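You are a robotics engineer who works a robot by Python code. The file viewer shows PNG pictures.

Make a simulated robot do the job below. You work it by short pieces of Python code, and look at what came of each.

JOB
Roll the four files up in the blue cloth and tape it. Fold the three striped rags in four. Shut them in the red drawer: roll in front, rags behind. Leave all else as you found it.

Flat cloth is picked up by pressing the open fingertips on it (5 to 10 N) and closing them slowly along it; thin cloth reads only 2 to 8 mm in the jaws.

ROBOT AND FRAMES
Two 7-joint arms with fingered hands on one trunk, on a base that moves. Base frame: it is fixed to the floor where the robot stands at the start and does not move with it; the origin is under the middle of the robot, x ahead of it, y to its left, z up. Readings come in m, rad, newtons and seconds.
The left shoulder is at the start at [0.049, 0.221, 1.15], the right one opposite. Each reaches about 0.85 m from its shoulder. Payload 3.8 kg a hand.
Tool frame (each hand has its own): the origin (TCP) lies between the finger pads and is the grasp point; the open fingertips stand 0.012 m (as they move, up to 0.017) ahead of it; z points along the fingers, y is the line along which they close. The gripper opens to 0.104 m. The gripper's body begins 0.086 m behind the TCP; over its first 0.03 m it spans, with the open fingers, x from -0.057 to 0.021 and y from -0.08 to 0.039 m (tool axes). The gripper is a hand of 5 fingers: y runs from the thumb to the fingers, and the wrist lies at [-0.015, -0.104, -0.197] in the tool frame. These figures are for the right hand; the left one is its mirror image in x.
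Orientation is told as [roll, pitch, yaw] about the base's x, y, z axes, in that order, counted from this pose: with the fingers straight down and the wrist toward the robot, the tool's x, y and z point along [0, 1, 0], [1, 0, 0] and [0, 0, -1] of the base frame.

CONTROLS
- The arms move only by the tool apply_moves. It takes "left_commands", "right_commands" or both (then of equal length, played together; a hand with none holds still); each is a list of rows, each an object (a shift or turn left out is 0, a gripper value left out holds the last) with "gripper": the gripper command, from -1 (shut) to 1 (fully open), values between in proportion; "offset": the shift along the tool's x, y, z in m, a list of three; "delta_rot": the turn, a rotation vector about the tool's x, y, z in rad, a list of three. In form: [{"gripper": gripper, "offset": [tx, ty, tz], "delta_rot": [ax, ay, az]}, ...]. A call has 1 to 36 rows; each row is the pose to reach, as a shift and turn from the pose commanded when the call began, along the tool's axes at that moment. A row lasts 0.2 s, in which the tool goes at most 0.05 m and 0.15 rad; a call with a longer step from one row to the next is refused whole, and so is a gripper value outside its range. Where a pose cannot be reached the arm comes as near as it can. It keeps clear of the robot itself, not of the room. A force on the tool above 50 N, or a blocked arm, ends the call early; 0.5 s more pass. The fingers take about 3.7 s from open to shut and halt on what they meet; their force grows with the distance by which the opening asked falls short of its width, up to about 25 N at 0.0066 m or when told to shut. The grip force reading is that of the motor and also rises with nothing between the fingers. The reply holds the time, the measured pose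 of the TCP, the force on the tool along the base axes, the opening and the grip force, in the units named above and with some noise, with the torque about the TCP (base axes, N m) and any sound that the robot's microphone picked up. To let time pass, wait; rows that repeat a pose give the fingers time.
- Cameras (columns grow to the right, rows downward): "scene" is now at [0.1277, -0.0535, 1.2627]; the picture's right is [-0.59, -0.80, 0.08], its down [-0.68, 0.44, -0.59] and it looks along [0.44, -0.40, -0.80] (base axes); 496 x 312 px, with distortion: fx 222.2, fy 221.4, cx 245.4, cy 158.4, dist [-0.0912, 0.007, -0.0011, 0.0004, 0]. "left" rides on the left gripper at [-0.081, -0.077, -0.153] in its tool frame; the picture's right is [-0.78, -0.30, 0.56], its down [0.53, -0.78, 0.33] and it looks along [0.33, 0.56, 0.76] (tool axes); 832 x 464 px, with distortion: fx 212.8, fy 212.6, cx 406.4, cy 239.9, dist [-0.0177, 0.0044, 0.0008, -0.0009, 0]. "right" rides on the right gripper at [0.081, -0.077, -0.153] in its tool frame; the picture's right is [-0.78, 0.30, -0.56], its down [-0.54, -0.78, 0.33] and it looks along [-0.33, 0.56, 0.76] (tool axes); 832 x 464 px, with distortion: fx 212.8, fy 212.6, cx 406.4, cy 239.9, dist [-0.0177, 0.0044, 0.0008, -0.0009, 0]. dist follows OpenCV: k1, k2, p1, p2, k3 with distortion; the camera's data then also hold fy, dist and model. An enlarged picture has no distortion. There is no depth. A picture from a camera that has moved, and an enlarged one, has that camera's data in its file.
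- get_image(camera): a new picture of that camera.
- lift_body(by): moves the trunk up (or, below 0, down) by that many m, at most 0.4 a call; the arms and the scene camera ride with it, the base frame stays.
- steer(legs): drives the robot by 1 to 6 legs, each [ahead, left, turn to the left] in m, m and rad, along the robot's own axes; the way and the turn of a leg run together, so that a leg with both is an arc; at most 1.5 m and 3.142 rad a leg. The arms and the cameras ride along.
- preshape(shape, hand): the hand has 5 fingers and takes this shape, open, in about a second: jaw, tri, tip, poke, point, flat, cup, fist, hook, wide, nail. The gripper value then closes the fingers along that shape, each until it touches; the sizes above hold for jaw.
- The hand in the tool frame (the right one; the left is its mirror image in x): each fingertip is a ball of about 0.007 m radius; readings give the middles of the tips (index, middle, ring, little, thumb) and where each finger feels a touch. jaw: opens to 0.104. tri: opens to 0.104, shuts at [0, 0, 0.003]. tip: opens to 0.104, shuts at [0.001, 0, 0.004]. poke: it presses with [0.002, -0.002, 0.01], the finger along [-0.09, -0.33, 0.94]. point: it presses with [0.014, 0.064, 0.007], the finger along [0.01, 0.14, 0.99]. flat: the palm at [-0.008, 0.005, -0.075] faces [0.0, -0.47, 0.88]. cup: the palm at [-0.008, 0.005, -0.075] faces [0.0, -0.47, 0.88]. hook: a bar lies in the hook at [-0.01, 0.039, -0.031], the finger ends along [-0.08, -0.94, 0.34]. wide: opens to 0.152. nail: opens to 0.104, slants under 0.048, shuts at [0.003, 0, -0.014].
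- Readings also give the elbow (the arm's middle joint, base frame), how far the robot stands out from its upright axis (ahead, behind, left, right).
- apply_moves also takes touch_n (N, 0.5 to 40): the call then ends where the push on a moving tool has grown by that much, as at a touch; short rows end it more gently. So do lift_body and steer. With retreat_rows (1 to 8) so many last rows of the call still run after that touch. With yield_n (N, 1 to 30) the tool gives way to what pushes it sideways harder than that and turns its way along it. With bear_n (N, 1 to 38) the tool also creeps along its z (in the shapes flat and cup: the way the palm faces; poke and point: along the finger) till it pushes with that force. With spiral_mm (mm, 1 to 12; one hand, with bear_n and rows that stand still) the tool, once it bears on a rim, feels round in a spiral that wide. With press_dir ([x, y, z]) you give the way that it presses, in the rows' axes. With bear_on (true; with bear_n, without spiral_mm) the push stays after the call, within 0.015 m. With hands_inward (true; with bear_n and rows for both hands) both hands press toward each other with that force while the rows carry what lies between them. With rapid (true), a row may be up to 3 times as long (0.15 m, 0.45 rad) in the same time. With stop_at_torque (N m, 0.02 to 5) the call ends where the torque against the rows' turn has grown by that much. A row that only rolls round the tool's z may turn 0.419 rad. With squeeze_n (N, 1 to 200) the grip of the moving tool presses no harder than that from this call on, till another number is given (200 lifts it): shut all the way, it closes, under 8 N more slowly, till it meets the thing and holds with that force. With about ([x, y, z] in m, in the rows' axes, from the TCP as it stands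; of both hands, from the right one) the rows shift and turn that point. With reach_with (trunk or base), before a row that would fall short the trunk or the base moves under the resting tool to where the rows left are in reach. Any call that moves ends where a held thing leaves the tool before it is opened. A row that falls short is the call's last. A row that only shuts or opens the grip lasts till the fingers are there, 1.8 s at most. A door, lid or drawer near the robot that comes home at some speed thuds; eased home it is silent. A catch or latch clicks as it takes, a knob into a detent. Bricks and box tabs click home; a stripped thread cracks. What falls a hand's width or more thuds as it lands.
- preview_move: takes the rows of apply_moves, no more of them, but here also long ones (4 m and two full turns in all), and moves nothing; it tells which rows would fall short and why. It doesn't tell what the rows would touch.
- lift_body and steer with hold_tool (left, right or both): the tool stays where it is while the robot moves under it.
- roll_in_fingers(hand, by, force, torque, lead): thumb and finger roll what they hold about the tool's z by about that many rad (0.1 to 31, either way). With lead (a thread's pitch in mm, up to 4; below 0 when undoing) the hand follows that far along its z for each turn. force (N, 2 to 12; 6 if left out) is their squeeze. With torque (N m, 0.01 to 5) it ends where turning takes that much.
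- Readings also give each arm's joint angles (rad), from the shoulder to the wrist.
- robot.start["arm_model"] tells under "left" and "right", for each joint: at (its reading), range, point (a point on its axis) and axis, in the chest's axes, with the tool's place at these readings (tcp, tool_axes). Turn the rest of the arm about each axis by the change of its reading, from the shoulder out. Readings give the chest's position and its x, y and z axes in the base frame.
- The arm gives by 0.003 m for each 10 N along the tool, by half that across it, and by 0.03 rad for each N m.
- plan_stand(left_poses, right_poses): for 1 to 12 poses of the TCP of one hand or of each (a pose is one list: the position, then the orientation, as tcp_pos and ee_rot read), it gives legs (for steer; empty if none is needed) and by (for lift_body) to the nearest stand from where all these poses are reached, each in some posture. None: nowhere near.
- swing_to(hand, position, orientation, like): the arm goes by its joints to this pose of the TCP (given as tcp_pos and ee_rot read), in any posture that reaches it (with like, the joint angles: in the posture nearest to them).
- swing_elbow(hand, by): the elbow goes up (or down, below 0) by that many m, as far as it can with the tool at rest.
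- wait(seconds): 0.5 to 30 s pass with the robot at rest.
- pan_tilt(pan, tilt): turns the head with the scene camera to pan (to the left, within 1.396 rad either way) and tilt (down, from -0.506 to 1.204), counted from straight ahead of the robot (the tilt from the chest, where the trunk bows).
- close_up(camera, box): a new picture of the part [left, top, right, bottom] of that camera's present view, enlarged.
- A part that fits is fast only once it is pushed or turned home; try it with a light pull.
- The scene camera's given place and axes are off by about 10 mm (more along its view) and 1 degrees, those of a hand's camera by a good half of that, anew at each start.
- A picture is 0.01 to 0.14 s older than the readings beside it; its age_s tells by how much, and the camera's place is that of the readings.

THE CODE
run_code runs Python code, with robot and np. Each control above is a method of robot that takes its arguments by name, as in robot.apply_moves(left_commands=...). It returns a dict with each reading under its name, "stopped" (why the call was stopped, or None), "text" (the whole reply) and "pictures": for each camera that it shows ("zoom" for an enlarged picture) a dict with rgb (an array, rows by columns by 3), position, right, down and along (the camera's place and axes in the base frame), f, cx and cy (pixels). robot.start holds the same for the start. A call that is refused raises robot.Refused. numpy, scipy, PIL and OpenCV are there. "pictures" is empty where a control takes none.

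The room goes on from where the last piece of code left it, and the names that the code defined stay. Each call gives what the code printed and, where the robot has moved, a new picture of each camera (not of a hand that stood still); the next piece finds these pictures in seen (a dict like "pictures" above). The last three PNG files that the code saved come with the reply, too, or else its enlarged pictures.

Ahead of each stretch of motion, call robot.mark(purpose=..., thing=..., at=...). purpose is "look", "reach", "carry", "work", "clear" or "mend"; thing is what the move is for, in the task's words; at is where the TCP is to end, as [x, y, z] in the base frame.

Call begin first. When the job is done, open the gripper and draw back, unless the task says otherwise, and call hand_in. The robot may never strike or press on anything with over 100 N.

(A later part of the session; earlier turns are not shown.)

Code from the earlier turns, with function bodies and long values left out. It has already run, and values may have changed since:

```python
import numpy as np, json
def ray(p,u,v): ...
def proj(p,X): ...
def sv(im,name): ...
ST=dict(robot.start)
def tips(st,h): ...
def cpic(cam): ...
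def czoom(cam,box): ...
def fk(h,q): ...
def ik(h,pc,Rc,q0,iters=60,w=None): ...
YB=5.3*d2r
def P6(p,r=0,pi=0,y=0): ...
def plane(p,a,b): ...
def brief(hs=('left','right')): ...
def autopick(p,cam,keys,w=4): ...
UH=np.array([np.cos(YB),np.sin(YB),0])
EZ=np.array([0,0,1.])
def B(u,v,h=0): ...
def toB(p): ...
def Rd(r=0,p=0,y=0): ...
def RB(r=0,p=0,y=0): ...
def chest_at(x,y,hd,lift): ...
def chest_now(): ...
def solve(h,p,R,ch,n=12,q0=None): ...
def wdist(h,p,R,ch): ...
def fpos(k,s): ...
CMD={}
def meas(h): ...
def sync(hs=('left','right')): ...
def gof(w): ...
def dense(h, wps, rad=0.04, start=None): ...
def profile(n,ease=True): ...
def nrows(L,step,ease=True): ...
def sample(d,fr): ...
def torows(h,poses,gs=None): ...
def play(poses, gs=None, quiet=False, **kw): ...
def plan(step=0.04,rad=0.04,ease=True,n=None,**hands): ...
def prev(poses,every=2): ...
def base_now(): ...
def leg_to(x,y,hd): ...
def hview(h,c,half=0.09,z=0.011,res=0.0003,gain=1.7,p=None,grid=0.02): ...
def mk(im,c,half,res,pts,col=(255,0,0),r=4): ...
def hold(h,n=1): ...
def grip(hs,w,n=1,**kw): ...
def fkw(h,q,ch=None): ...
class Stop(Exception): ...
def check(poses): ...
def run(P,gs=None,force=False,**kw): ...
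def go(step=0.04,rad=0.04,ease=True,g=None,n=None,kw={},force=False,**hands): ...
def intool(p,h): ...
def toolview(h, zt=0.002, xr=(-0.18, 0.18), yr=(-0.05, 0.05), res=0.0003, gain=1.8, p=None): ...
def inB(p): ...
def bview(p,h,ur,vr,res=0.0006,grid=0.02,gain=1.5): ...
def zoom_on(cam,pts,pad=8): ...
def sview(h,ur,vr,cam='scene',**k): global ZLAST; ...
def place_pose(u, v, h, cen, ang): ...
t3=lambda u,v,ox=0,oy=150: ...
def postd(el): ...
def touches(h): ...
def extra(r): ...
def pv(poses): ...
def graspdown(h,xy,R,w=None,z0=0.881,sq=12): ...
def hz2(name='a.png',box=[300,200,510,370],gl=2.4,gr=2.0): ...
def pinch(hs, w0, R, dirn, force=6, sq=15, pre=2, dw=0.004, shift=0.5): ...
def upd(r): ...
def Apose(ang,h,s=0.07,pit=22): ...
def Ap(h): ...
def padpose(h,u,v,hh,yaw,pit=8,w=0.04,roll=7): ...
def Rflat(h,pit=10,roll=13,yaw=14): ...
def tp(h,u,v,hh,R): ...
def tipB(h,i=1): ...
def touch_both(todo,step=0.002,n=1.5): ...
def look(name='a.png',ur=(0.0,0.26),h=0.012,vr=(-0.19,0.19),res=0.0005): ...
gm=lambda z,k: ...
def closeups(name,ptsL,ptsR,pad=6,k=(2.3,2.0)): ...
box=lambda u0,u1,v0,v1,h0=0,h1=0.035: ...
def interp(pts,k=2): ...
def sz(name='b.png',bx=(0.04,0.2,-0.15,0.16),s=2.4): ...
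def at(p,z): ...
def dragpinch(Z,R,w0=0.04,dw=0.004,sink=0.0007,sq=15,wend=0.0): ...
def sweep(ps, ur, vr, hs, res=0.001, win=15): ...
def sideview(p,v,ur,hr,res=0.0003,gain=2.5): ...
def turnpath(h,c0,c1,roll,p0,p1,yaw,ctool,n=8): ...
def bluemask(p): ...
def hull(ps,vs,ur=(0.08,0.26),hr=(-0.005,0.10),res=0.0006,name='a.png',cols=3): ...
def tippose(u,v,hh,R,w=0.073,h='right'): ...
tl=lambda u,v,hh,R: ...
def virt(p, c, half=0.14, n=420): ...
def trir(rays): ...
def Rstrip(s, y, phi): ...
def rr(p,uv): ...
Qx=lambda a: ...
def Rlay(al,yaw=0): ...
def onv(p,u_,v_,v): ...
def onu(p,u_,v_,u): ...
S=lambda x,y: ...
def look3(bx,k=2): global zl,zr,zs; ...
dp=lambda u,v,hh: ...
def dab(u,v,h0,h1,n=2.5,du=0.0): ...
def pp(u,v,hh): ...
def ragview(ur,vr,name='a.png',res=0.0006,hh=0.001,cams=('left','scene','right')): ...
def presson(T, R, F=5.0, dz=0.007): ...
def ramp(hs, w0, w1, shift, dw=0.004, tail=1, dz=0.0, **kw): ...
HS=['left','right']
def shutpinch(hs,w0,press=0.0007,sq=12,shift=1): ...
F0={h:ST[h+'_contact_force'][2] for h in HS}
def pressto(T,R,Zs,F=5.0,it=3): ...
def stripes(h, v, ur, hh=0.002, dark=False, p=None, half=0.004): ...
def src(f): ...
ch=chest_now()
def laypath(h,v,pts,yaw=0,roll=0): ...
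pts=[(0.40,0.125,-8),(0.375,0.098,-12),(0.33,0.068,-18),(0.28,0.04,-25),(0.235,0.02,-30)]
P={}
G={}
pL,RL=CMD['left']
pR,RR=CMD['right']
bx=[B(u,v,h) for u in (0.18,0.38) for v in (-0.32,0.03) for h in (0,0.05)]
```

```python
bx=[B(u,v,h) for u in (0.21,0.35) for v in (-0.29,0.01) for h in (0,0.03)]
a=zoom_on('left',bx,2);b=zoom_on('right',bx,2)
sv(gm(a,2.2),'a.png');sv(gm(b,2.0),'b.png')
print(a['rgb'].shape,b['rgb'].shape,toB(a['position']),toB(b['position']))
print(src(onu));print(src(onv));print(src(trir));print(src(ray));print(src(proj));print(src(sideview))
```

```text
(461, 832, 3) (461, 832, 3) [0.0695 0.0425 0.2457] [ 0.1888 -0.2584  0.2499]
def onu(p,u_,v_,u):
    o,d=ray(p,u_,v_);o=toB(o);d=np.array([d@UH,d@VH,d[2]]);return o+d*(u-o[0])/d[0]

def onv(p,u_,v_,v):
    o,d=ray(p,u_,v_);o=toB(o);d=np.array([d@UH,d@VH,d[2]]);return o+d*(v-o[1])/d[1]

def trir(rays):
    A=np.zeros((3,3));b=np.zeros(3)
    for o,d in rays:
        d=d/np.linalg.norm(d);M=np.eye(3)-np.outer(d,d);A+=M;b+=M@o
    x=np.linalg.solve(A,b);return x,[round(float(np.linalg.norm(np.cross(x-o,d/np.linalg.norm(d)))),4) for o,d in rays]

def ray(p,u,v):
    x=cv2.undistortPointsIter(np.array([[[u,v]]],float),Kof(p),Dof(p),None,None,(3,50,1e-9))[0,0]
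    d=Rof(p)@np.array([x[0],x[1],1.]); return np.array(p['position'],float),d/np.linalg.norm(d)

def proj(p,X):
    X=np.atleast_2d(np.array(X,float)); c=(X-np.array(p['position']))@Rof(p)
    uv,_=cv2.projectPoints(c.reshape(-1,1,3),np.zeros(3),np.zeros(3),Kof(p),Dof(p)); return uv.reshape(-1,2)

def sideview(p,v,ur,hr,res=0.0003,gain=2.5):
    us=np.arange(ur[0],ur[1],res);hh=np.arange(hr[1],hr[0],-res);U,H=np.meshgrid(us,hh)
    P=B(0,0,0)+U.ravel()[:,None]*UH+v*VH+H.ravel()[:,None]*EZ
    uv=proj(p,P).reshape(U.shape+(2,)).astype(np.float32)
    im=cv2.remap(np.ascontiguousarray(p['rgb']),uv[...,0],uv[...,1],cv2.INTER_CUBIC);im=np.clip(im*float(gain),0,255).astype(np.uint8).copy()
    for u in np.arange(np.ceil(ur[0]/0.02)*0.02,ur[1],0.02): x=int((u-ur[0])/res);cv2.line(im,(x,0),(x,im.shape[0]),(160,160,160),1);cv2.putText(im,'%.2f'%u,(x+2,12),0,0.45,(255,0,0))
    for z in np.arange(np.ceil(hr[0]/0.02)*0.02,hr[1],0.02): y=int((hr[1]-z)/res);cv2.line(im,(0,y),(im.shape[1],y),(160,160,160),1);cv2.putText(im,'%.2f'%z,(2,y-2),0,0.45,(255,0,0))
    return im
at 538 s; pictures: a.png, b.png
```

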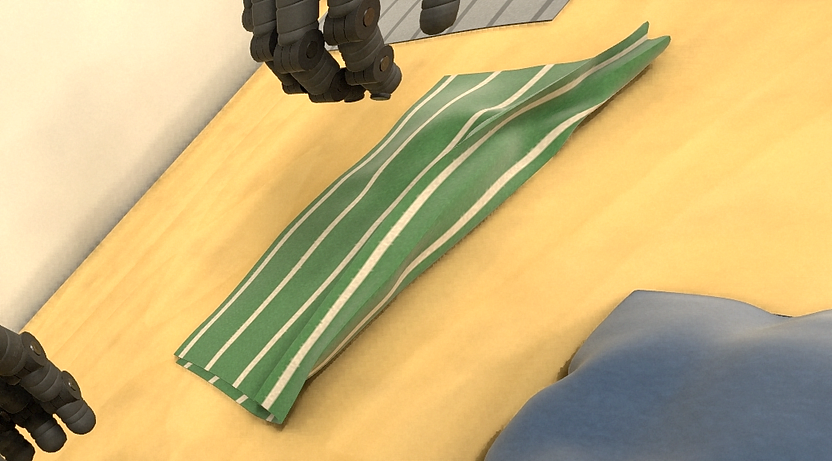

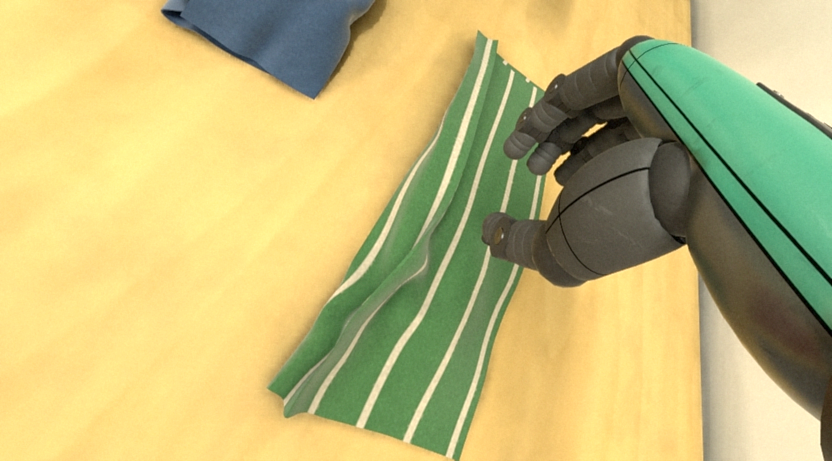

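```python
def land(T,R,w,F=6.0,z0=None,hover=0.016,step=0.03,via=None):
    # go to hover over the spot, touch, settle the push at F
    hs=list(T);z0=z0 or {'left':0.869,'right':0.872}
    go(step=step,rad=0.02,g={h:w for h in hs},**{h:(via or {}).get(h,[])+[(at(B(*T[h],0),z0[h]+hover),R[h])] for h in hs})
    for h in hs: F0[h]=ST[h+'_contact_force'][2]
    touch_both({h:(at(B(*T[h],0),z0[h]-0.004),R[h]) for h in hs},step=0.003,n=3.0)
    Zs={h:CMD[h][0][2] for h in hs}
    for i in range(4):
        e={h:F-(ST[h+'_contact_force'][2]-F0[h]) for h in hs};print({h:round(F-e[h],1) for h in hs},{h:round(Zs[h],4) for h in hs})
        if all(abs(x)<1.2 for x in e.values()): break
        for h in hs: Zs[h]-=float(np.clip(e[h]/1900,-0.0015,0.0025))
        play({h:[(at(B(*T[h],0),Zs[h]),R[h])]*2 for h in hs})
    for h in hs: CMD[h]=(at(B(*T[h],0),Zs[h]),R[h])
    brief(hs)
    for h in hs: print(ST[h+'_touch'],np.round([toB(t) for t in tips(ST,h)[[0,1,2,4]]],4).tolist())
    return Zs
robot.mark(purpose='reach',thing='green striped rag: middle of the doubled rag',at=B(0.28,-0.148,0.015).tolist())
R2={'right':RB(0.5,-1.5,90)}
Zs=land({'right':(0.28,-0.147)},R2,0.04,F=6.0,hover=0.024)
ragview((0.19,0.37),(-0.31,0.03),'c.png',res=0.0007,hh=0.006)
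bx=[B(u,v,h) for u in (0.21,0.35) for v in (-0.24,-0.05) for h in (0,0.05)]
look3(bx)
```

```text
> stopped in row 10 (right hand): the force on the tool changed by as much as was asked; the commanded pose now lies on the row's line, as far along as the tool got
{'right': 1.4} {'right': np.float64(0.8736)}
{'right': 2.8} {'right': np.float64(0.8712)}
{'right': 6.7} {'right': np.float64(0.8695)}
t=542.3 stop=None
 R p=[0.7079, -0.2972, 0.8729] rpy=[-0.2 -1.2 95.2] F=[-0.1, 0.0, 6.6] open=0.0405 gf=0.0 elb=[ 0.46 -0.55  1.17] q=[ 1.33  0.28 -1.66  0.75  2.2  -1.02 -1.38]
None [[0.2745, -0.1195, 0.0106], [0.2913, -0.1199, 0.0112], [0.3084, -0.1204, 0.0157], [0.2807, -0.1755, 0.0113]]
at 542 s; pictures: scene, right, c.png, a.png, b.png
```

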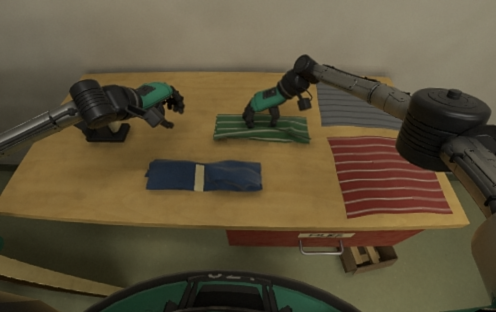

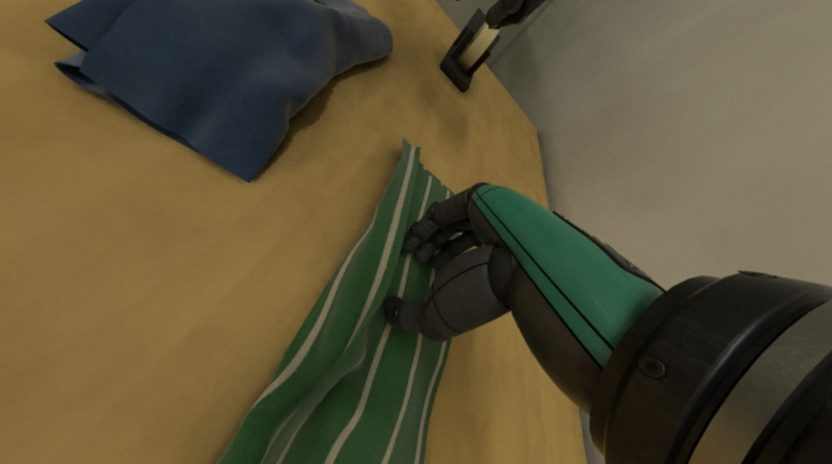

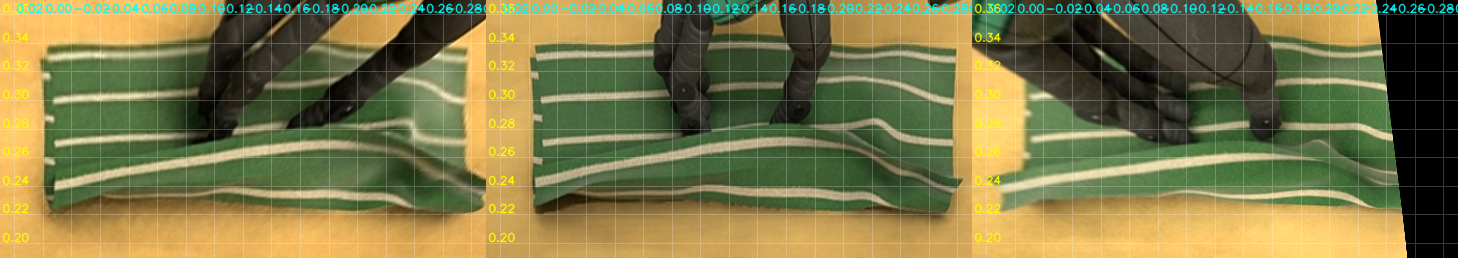

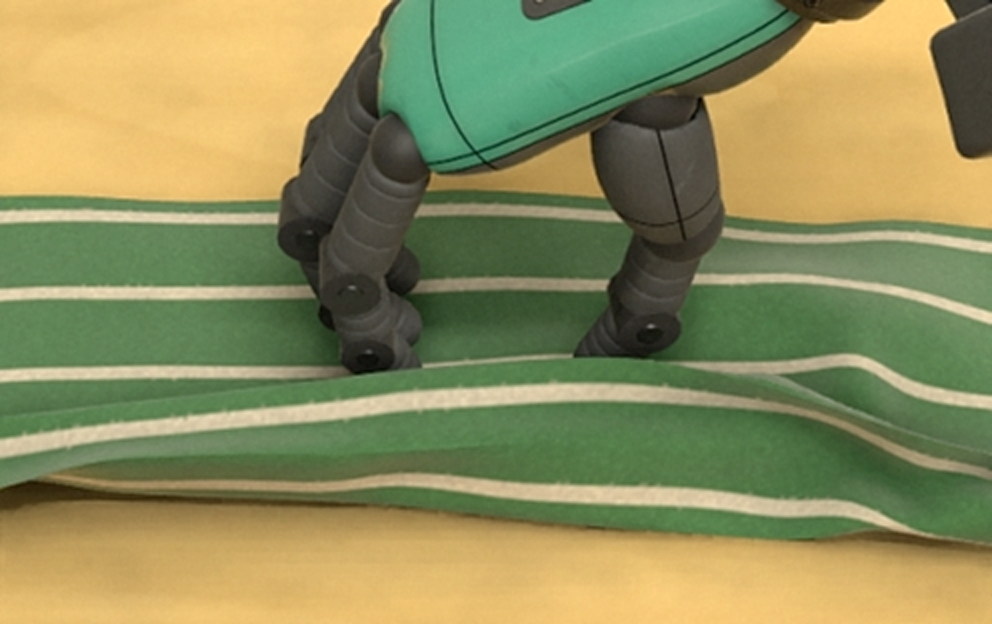

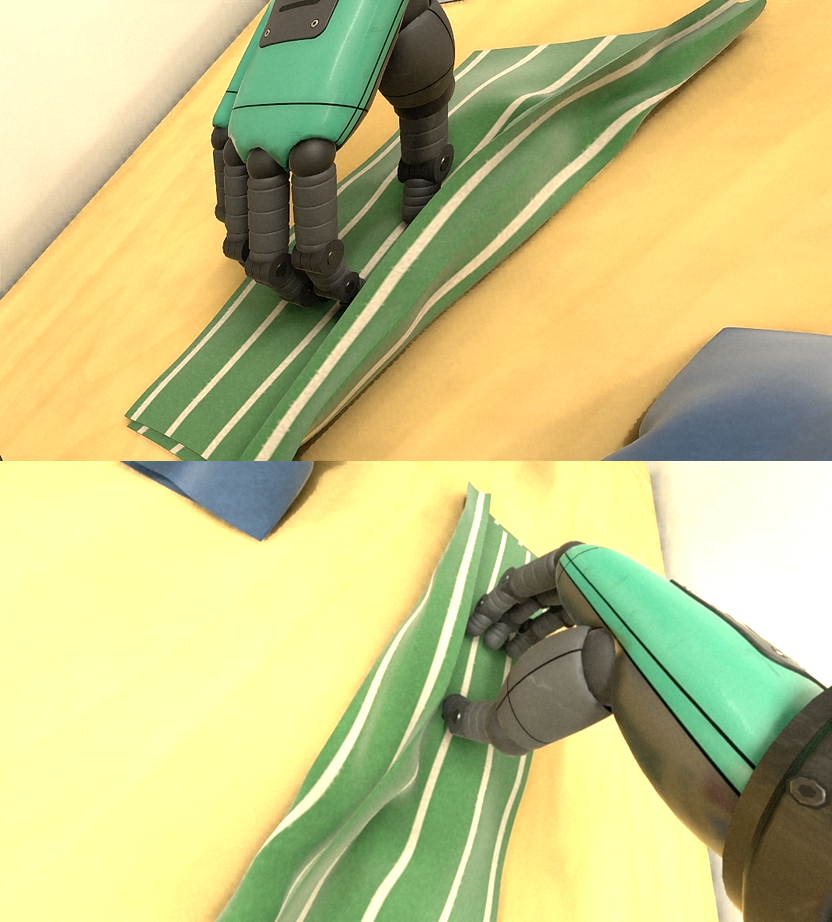

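```python
def closepinch(hs,w0,shift=0,sq=12,dw=0.004):
    n=int(np.ceil((w0-0.002)/dw));ws=list(np.linspace(w0,0.002,n+1)[1:])+[0,0];P={};G={}
    for h in hs:
        p,R=CMD[h];d=-R[:,1].copy();d[2]=0;d/=np.linalg.norm(d)
        P[h]=[(p+d*0.5*shift*(w0-max(w,0.006)),R) for w in ws];G[h]=[gof(w) for w in ws]
    r=play(P,G,squeeze_n=sq);brief(hs)
    for h in hs: print(ST[h+'_touch'],np.round((tips(ST,h)[[0,1,4]]-np.array(ST[h+'_tcp_pos']))@meas(h)[1],4).tolist())
robot.mark(purpose='work',thing='green striped rag: pinch the middle for the second fold',at=B(0.28,-0.147,0.012).tolist())
closepinch(['right'],0.04)
ragview((0.19,0.37),(-0.31,0.03),'c.png',res=0.0007,hh=0.006)
look3(bx)
```

```text
> left_mean force: [0.24, -0.27, 0.48]
  > right_mean force: [0.12, 0.48, 4.3]
t=545.6 stop=None
 R p=[0.708, -0.2961, 0.872] rpy=[-0.2 -1.5 95.3] F=[0.3, 1.2, 5.0] open=0.0100 gf=12.4 elb=[ 0.46 -0.55  1.17] q=[ 1.33  0.28 -1.66  0.75  2.2  -1.02 -1.39]
None [[0.0062, 0.0113, 0.0022], [-0.0105, 0.0127, 0.0029], [0.0014, -0.0026, 0.0001]]
at 546 s; pictures: scene, right, c.png, a.png, b.png
```

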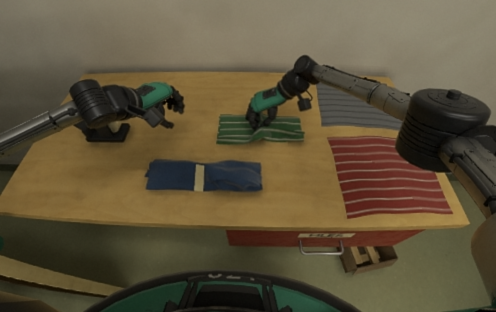

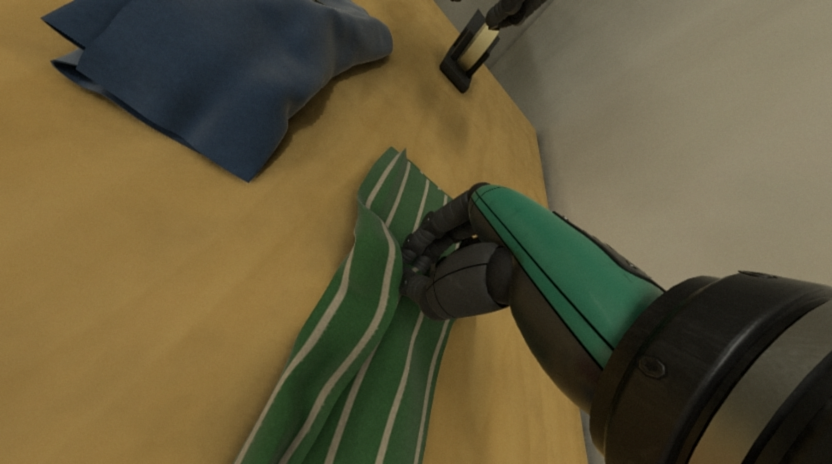

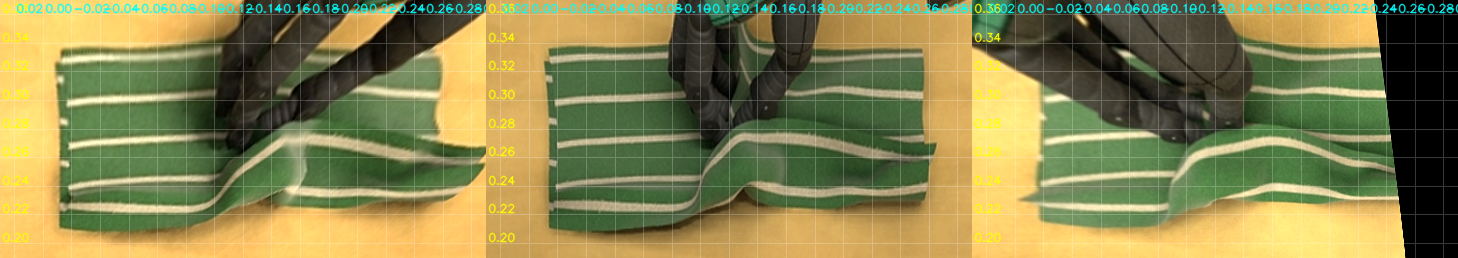

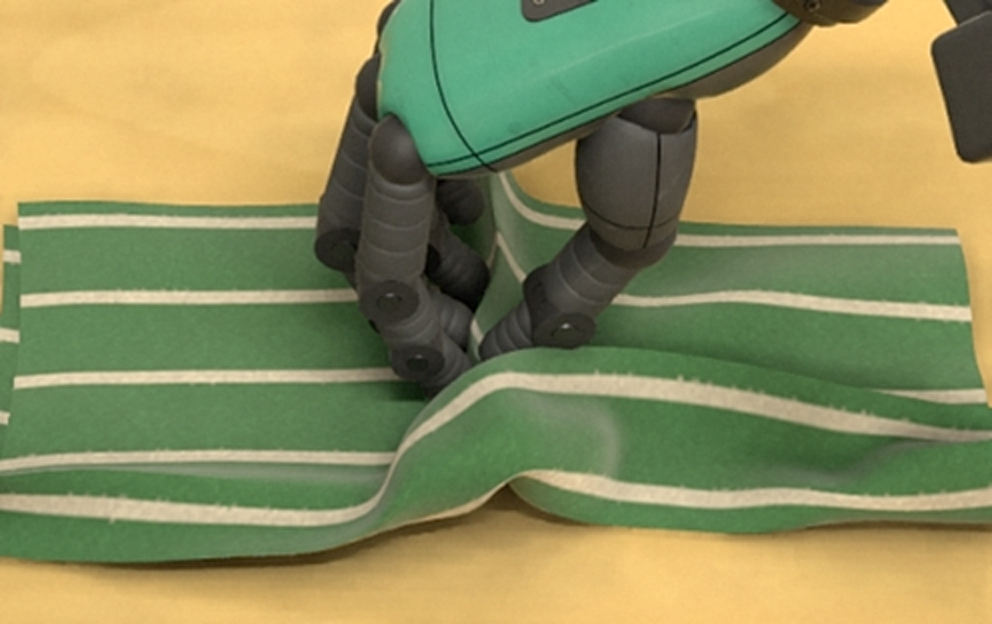

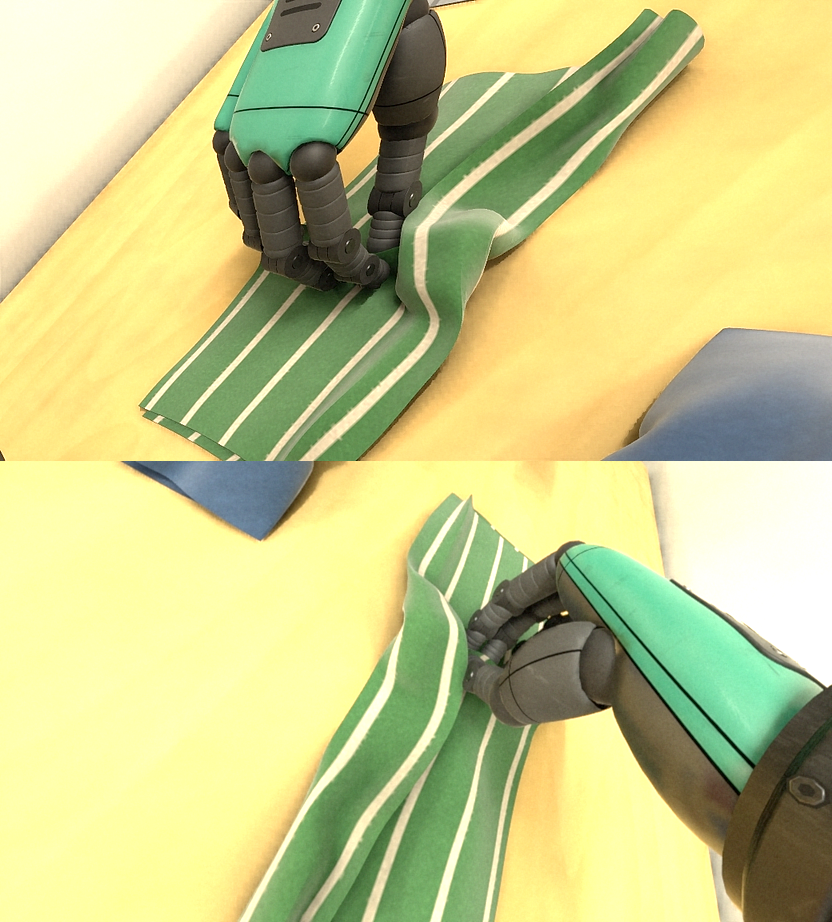

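```python
robot.mark(purpose='work',thing='green striped rag: second fold, lift its middle',at=B(0.27,-0.147,0.17).tolist())
p,R=CMD['right']
r=go(step=0.008,right=[(p+EZ*0.05,R)])
brief(['right'])
print(np.round((tips(ST,'right')[[0,1,4]]-np.array(ST['right_tcp_pos']))@meas('right')[1],4).tolist())
bx=[B(u,v,h) for u in (0.21,0.35) for v in (-0.27,-0.02) for h in (0,0.07)]
look3(bx)
```

```text
t=547.5 stop=None
 R p=[0.7073, -0.2968, 0.9192] rpy=[-0.1 -1.3 95.3] F=[0.0, -0.1, -0.4] open=0.0095 gf=12.1 elb=[ 0.46 -0.57  1.19] q=[ 1.4   0.36 -1.64  0.89  2.16 -1.05 -1.28]
[[0.0062, 0.0113, 0.0022], [-0.0106, 0.0113, 0.0043], [0.0014, -0.0026, 0.0001]]
at 548 s; pictures: scene, right, a.png, b.png
```

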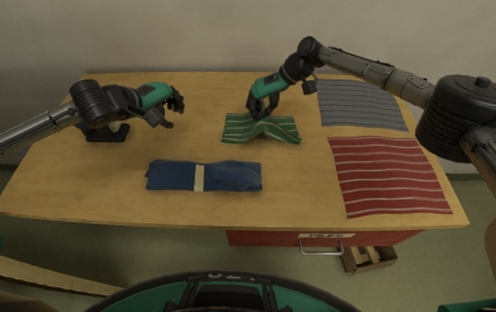

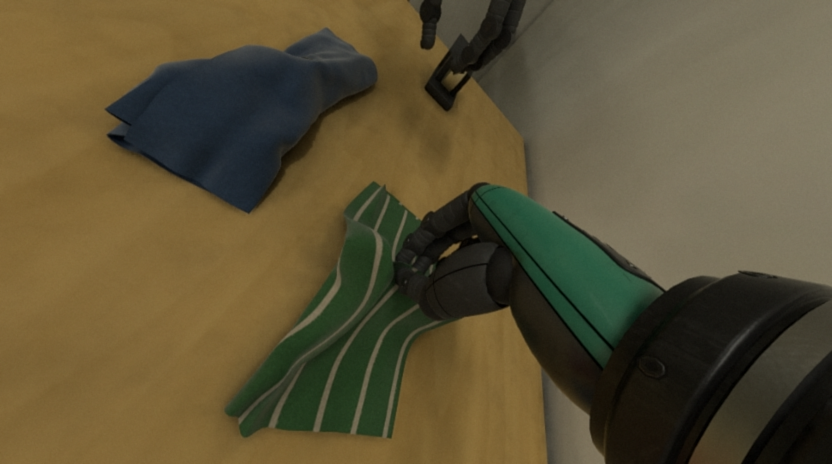

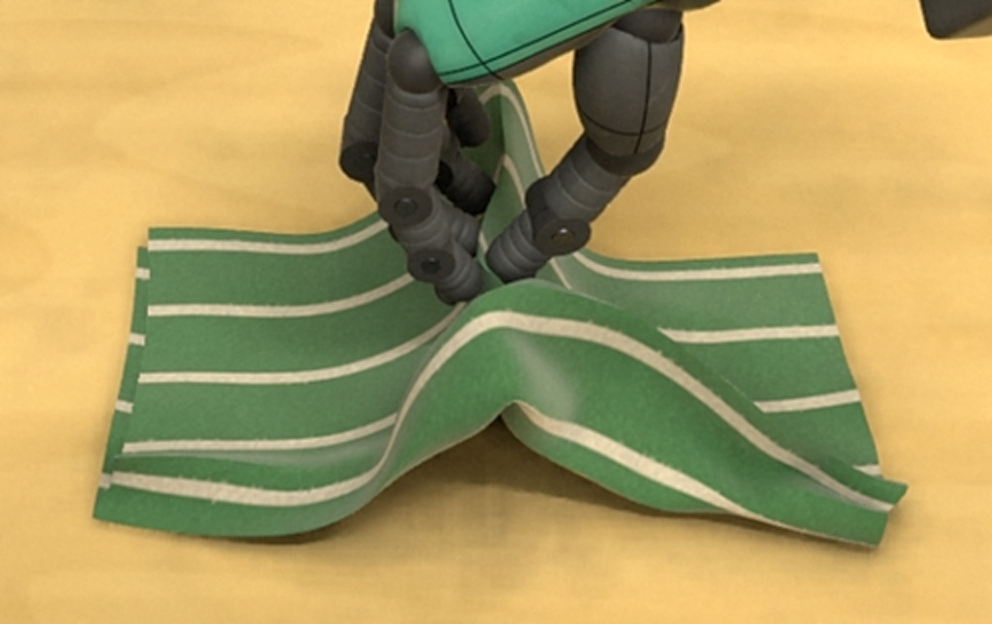

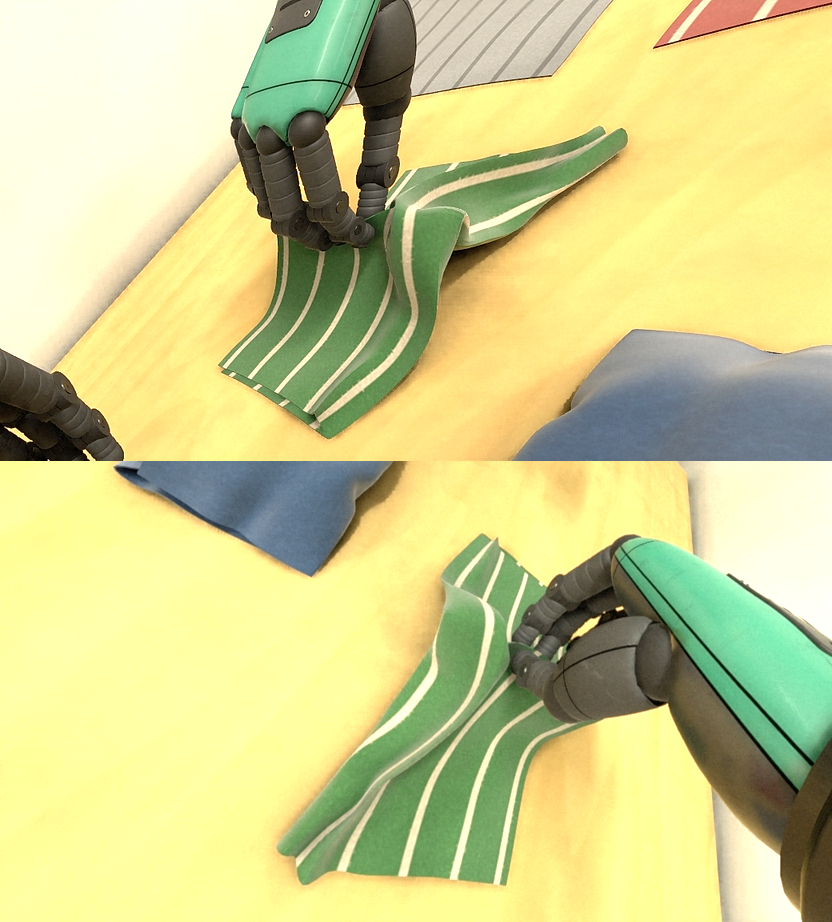

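```python
robot.mark(purpose='work',thing='green striped rag: second fold, ends hang together',at=B(0.25,-0.24,0.175).tolist())
p,R=CMD['right']
r=go(step=0.02,right=[(B(0.275,-0.147,0.15),R),(B(0.262,-0.19,0.178),RB(0,-4,50)),(B(0.255,-0.245,0.178),RB(0,-6,0))])
brief(['right'])
bx=[B(u,v,h) for u in (0.19,0.32) for v in (-0.32,-0.17) for h in (0.0,0.19)]
look3(bx)
```

```text
t=554.4 stop=None
 R p=[0.6903, -0.3965, 1.036] rpy=[-0.5 -6.4  5.2] F=[-0.1, -0.1, -0.5] open=0.0095 gf=11.9 elb=[ 0.41 -0.69  1.32] q=[ 1.98  0.79 -2.09  1.92  0.93 -0.98  1.41]
at 555 s; pictures: scene, right, a.png, b.png
```

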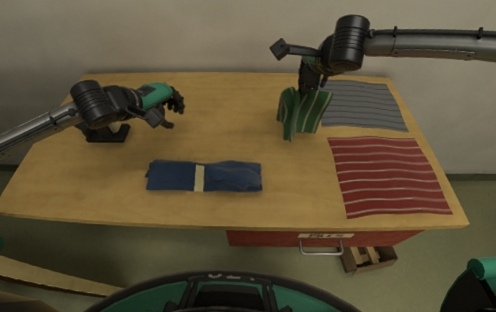

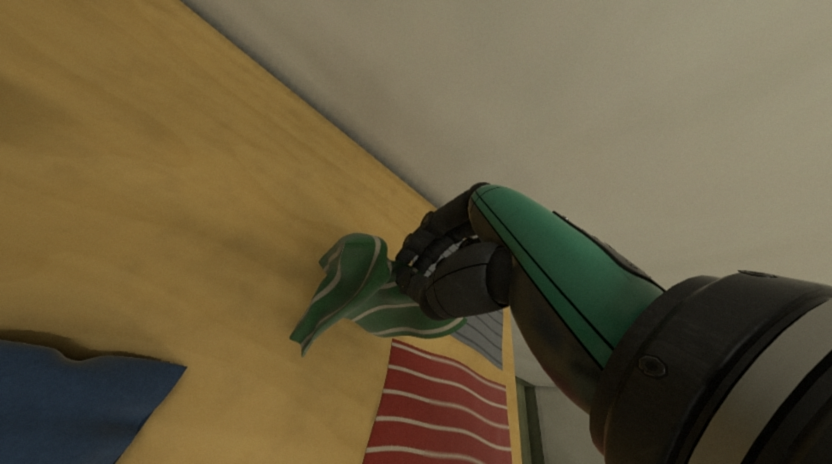

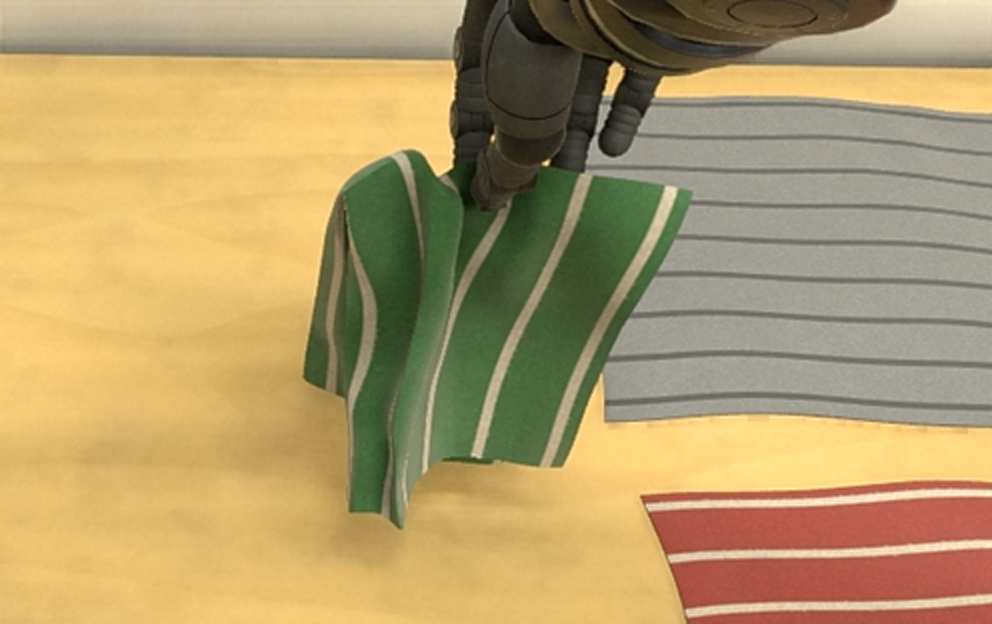

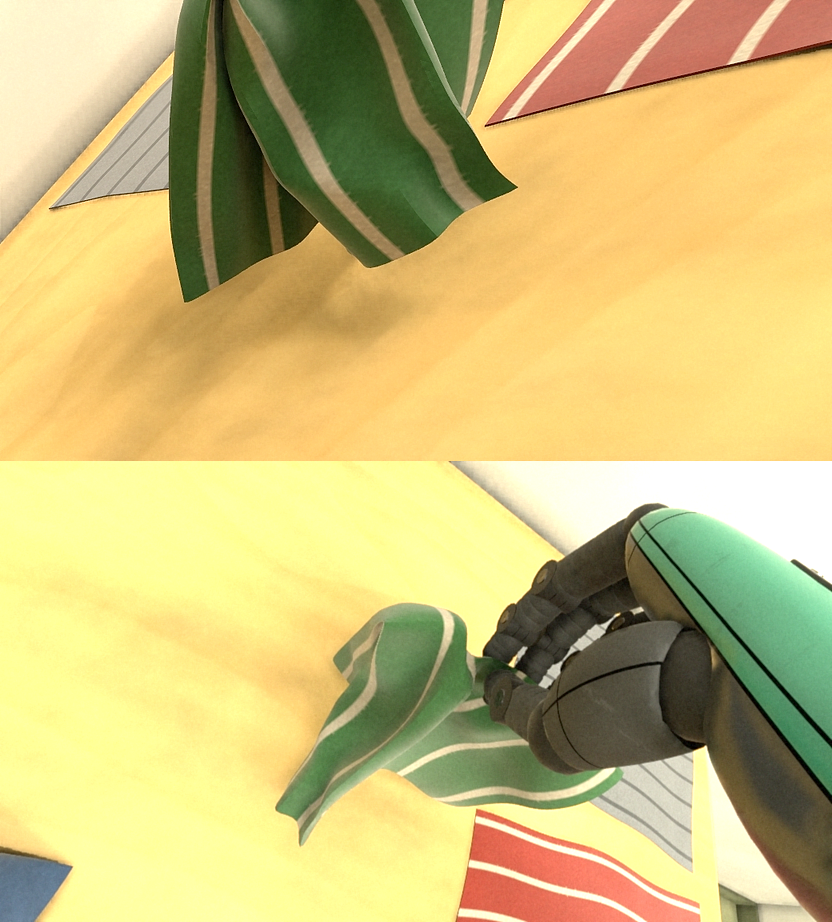

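```python
robot.mark(purpose='work',thing='green striped rag: second fold, lay it down folded in four',at=B(0.08,-0.25,0.025).tolist())
pts=[(0.27,0.155,-6),(0.258,0.118,-9),(0.215,0.088,-15),(0.15,0.052,-23),(0.085,0.022,-30)]
r=go(step=0.018,rad=0.02,right=laypath('right',[-0.195,-0.222,-0.245,-0.25,-0.25],pts))
brief(['right'])
bx=[B(u,v,h) for u in (0.05,0.25) for v in (-0.33,-0.16) for h in (0.0,0.05)]
look3(bx)
```

```text
t=559.4 stop=None
 R p=[0.5224, -0.4179, 0.882] rpy=[ -0.5 -30.4   5.4] F=[0.0, 0.3, -0.2] open=0.0095 gf=12.0 elb=[ 0.36 -0.73  1.16] q=[ 1.19  0.97 -2.17  2.3  -0.51 -1.45  2.  ]
at 560 s; pictures: scene, right, a.png, b.png
```

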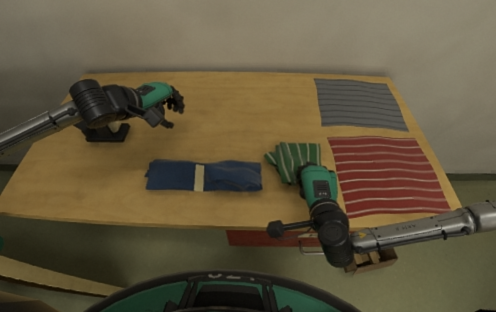

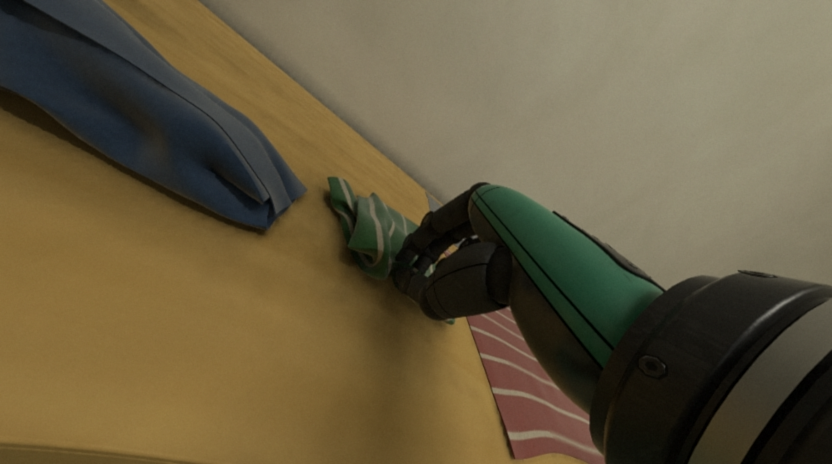

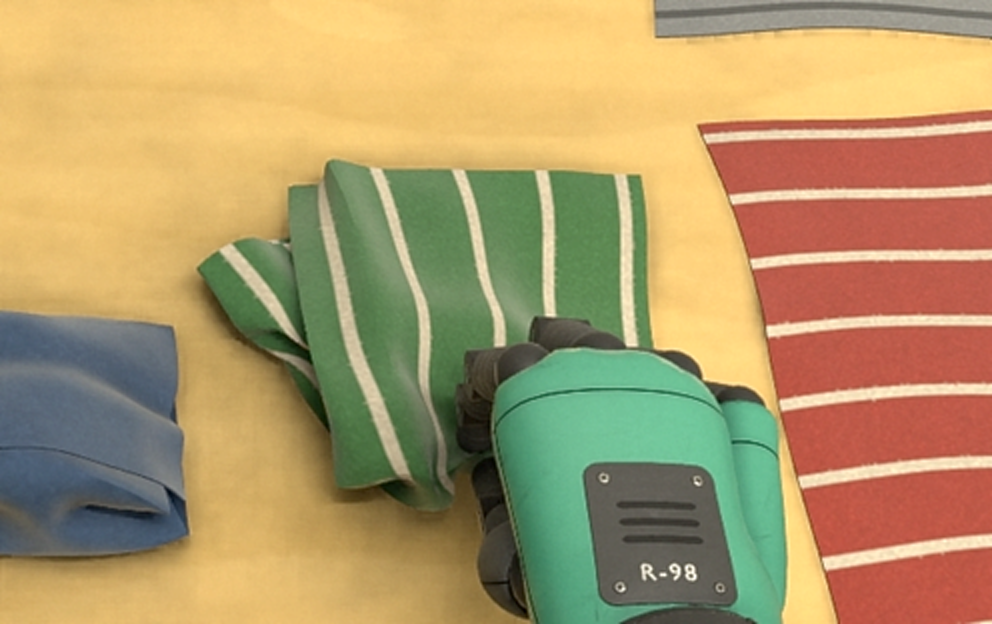

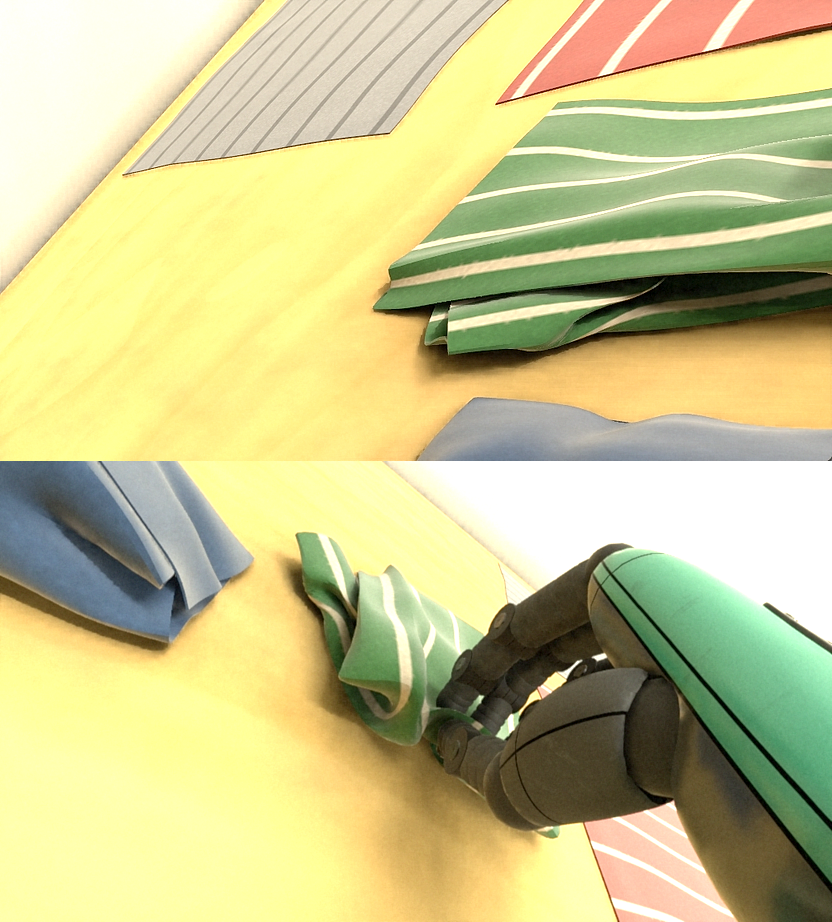

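```python
def letgo(hs,w=0.028,back=None,n=4):
    P={};G={}
    for h in hs:
        p,R=CMD[h];d=-R[:,1].copy();d[2]=0;d/=np.linalg.norm(d)
        P[h]=[(p+EZ*0.002*k,R) for k in (0.5,1,1.5,2)]+[(p+EZ*0.004+d*0.006*k+EZ*0.001*k,R) for k in range(1,n+1)]
        G[h]=[gof(w)]*(4+n)
    return run(P,G)
robot.mark(purpose='clear',thing='green striped rag: let go',at=B(0.10,-0.36,0.14).tolist())
letgo(['right'])
pR,RR=CMD['right']
r=go(step=0.03,right=[(pR-UH*0.008+EZ*0.04,RR),(B(0.09,-0.30,0.12),RB(0,-15,0)),(B(0.12,-0.38,0.14),RB(0,-6,0))],g={'right':0.03})
brief()
ragview((0.03,0.27),(-0.36,-0.11),'c.png',res=0.0005,hh=0.012)
bx=[B(u,v,h) for u in (0.05,0.24) for v in (-0.33,-0.14) for h in (0.0,0.04)]
look3(bx)
```

```text
PREVIEW 9 rows: ['right hand would fall short: row 3, 4, 5, 6, 7, 8, 9 (row 3: joint 4 at its end (1 is at the shoulder); short by 0.018 m and 0.052 rad; another posture of the arm reaches the last pose; with reach_with the robot looks for a place from which the rows are in reach)']
Traceback (most recent call last):
  File "code174", line 11, in <module>
    r=go(step=0.03,right=[(pR-UH*0.008+EZ*0.04,RR),(B(0.09,-0.30,0.12),RB(0,-15,0)),(B(0.12,-0.38,0.14),RB(0,-6,0))],g={'right':0.03})
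  File "code22", line 19, in go
    return run(P,{h:[gof(w)]*n for h,w in (g or {}).items()},force,**kw)
  File "code22", line 13, in run
    if not check(P) and not force: raise Stop('preview')
                                   ^^^^^^^^^^^^^^^^^^^^^
Stop: preview
at 562 s; pictures: scene, right
```

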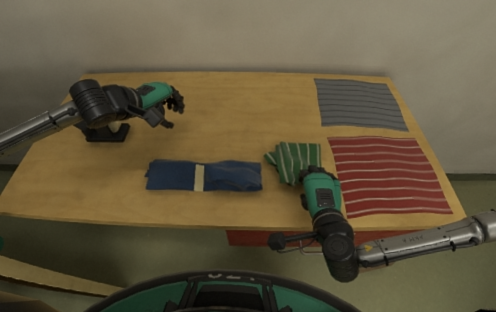

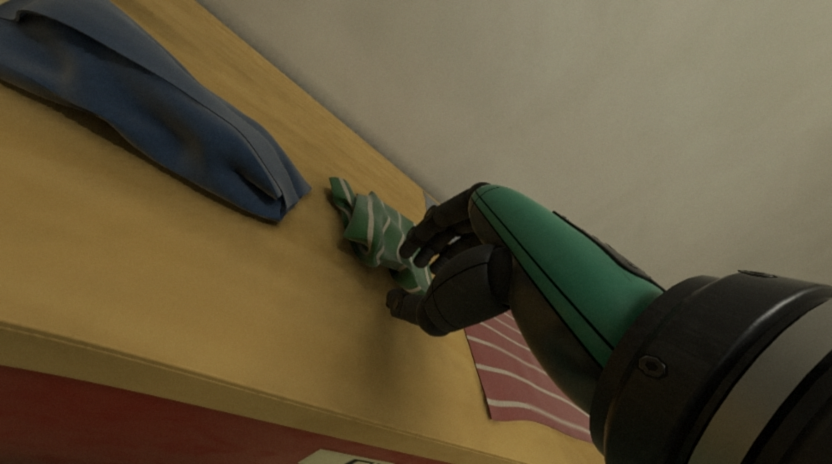

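```python
pR,RR=CMD['right']
robot.mark(purpose='reach',thing='red striped rag',at=B(0.12,-0.62,0.11).tolist())
r=go(step=0.03,right=[(pR+EZ*0.028,RB(0,-18,0)),(B(0.10,-0.245,0.095),RB(0,-6,0)),(B(0.185,-0.225,0.11),RB(0.5,-1.5,0))],
     left=[(B(0.185,0.02,0.11),RB(0,-2,0))],g={'right':0.03,'left':0.03})
ragview((0.03,0.27),(-0.36,-0.11),'c.png',res=0.0005,hh=0.012)
bx=[B(u,v,h) for u in (0.05,0.24) for v in (-0.33,-0.14) for h in (0.0,0.04)]
look3(bx)
tg=B(-0.36,-0.50,0);print(base_now(),tg,leg_to(tg[0],tg[1],YB))
print({k:ST[k] for k in ST if 'stand' in k or 'ahead' in k})
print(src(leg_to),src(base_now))
```

```text
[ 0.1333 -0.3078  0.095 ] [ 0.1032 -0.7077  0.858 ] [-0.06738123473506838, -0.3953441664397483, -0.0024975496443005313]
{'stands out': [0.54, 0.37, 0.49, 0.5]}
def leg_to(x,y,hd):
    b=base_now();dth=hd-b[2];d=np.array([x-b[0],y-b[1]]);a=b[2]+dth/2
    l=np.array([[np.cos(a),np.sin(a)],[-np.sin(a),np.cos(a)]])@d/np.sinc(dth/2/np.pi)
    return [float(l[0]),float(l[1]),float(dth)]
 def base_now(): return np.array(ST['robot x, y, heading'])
at 564 s; pictures: scene, right, left, c.png, a.png, b.png
```

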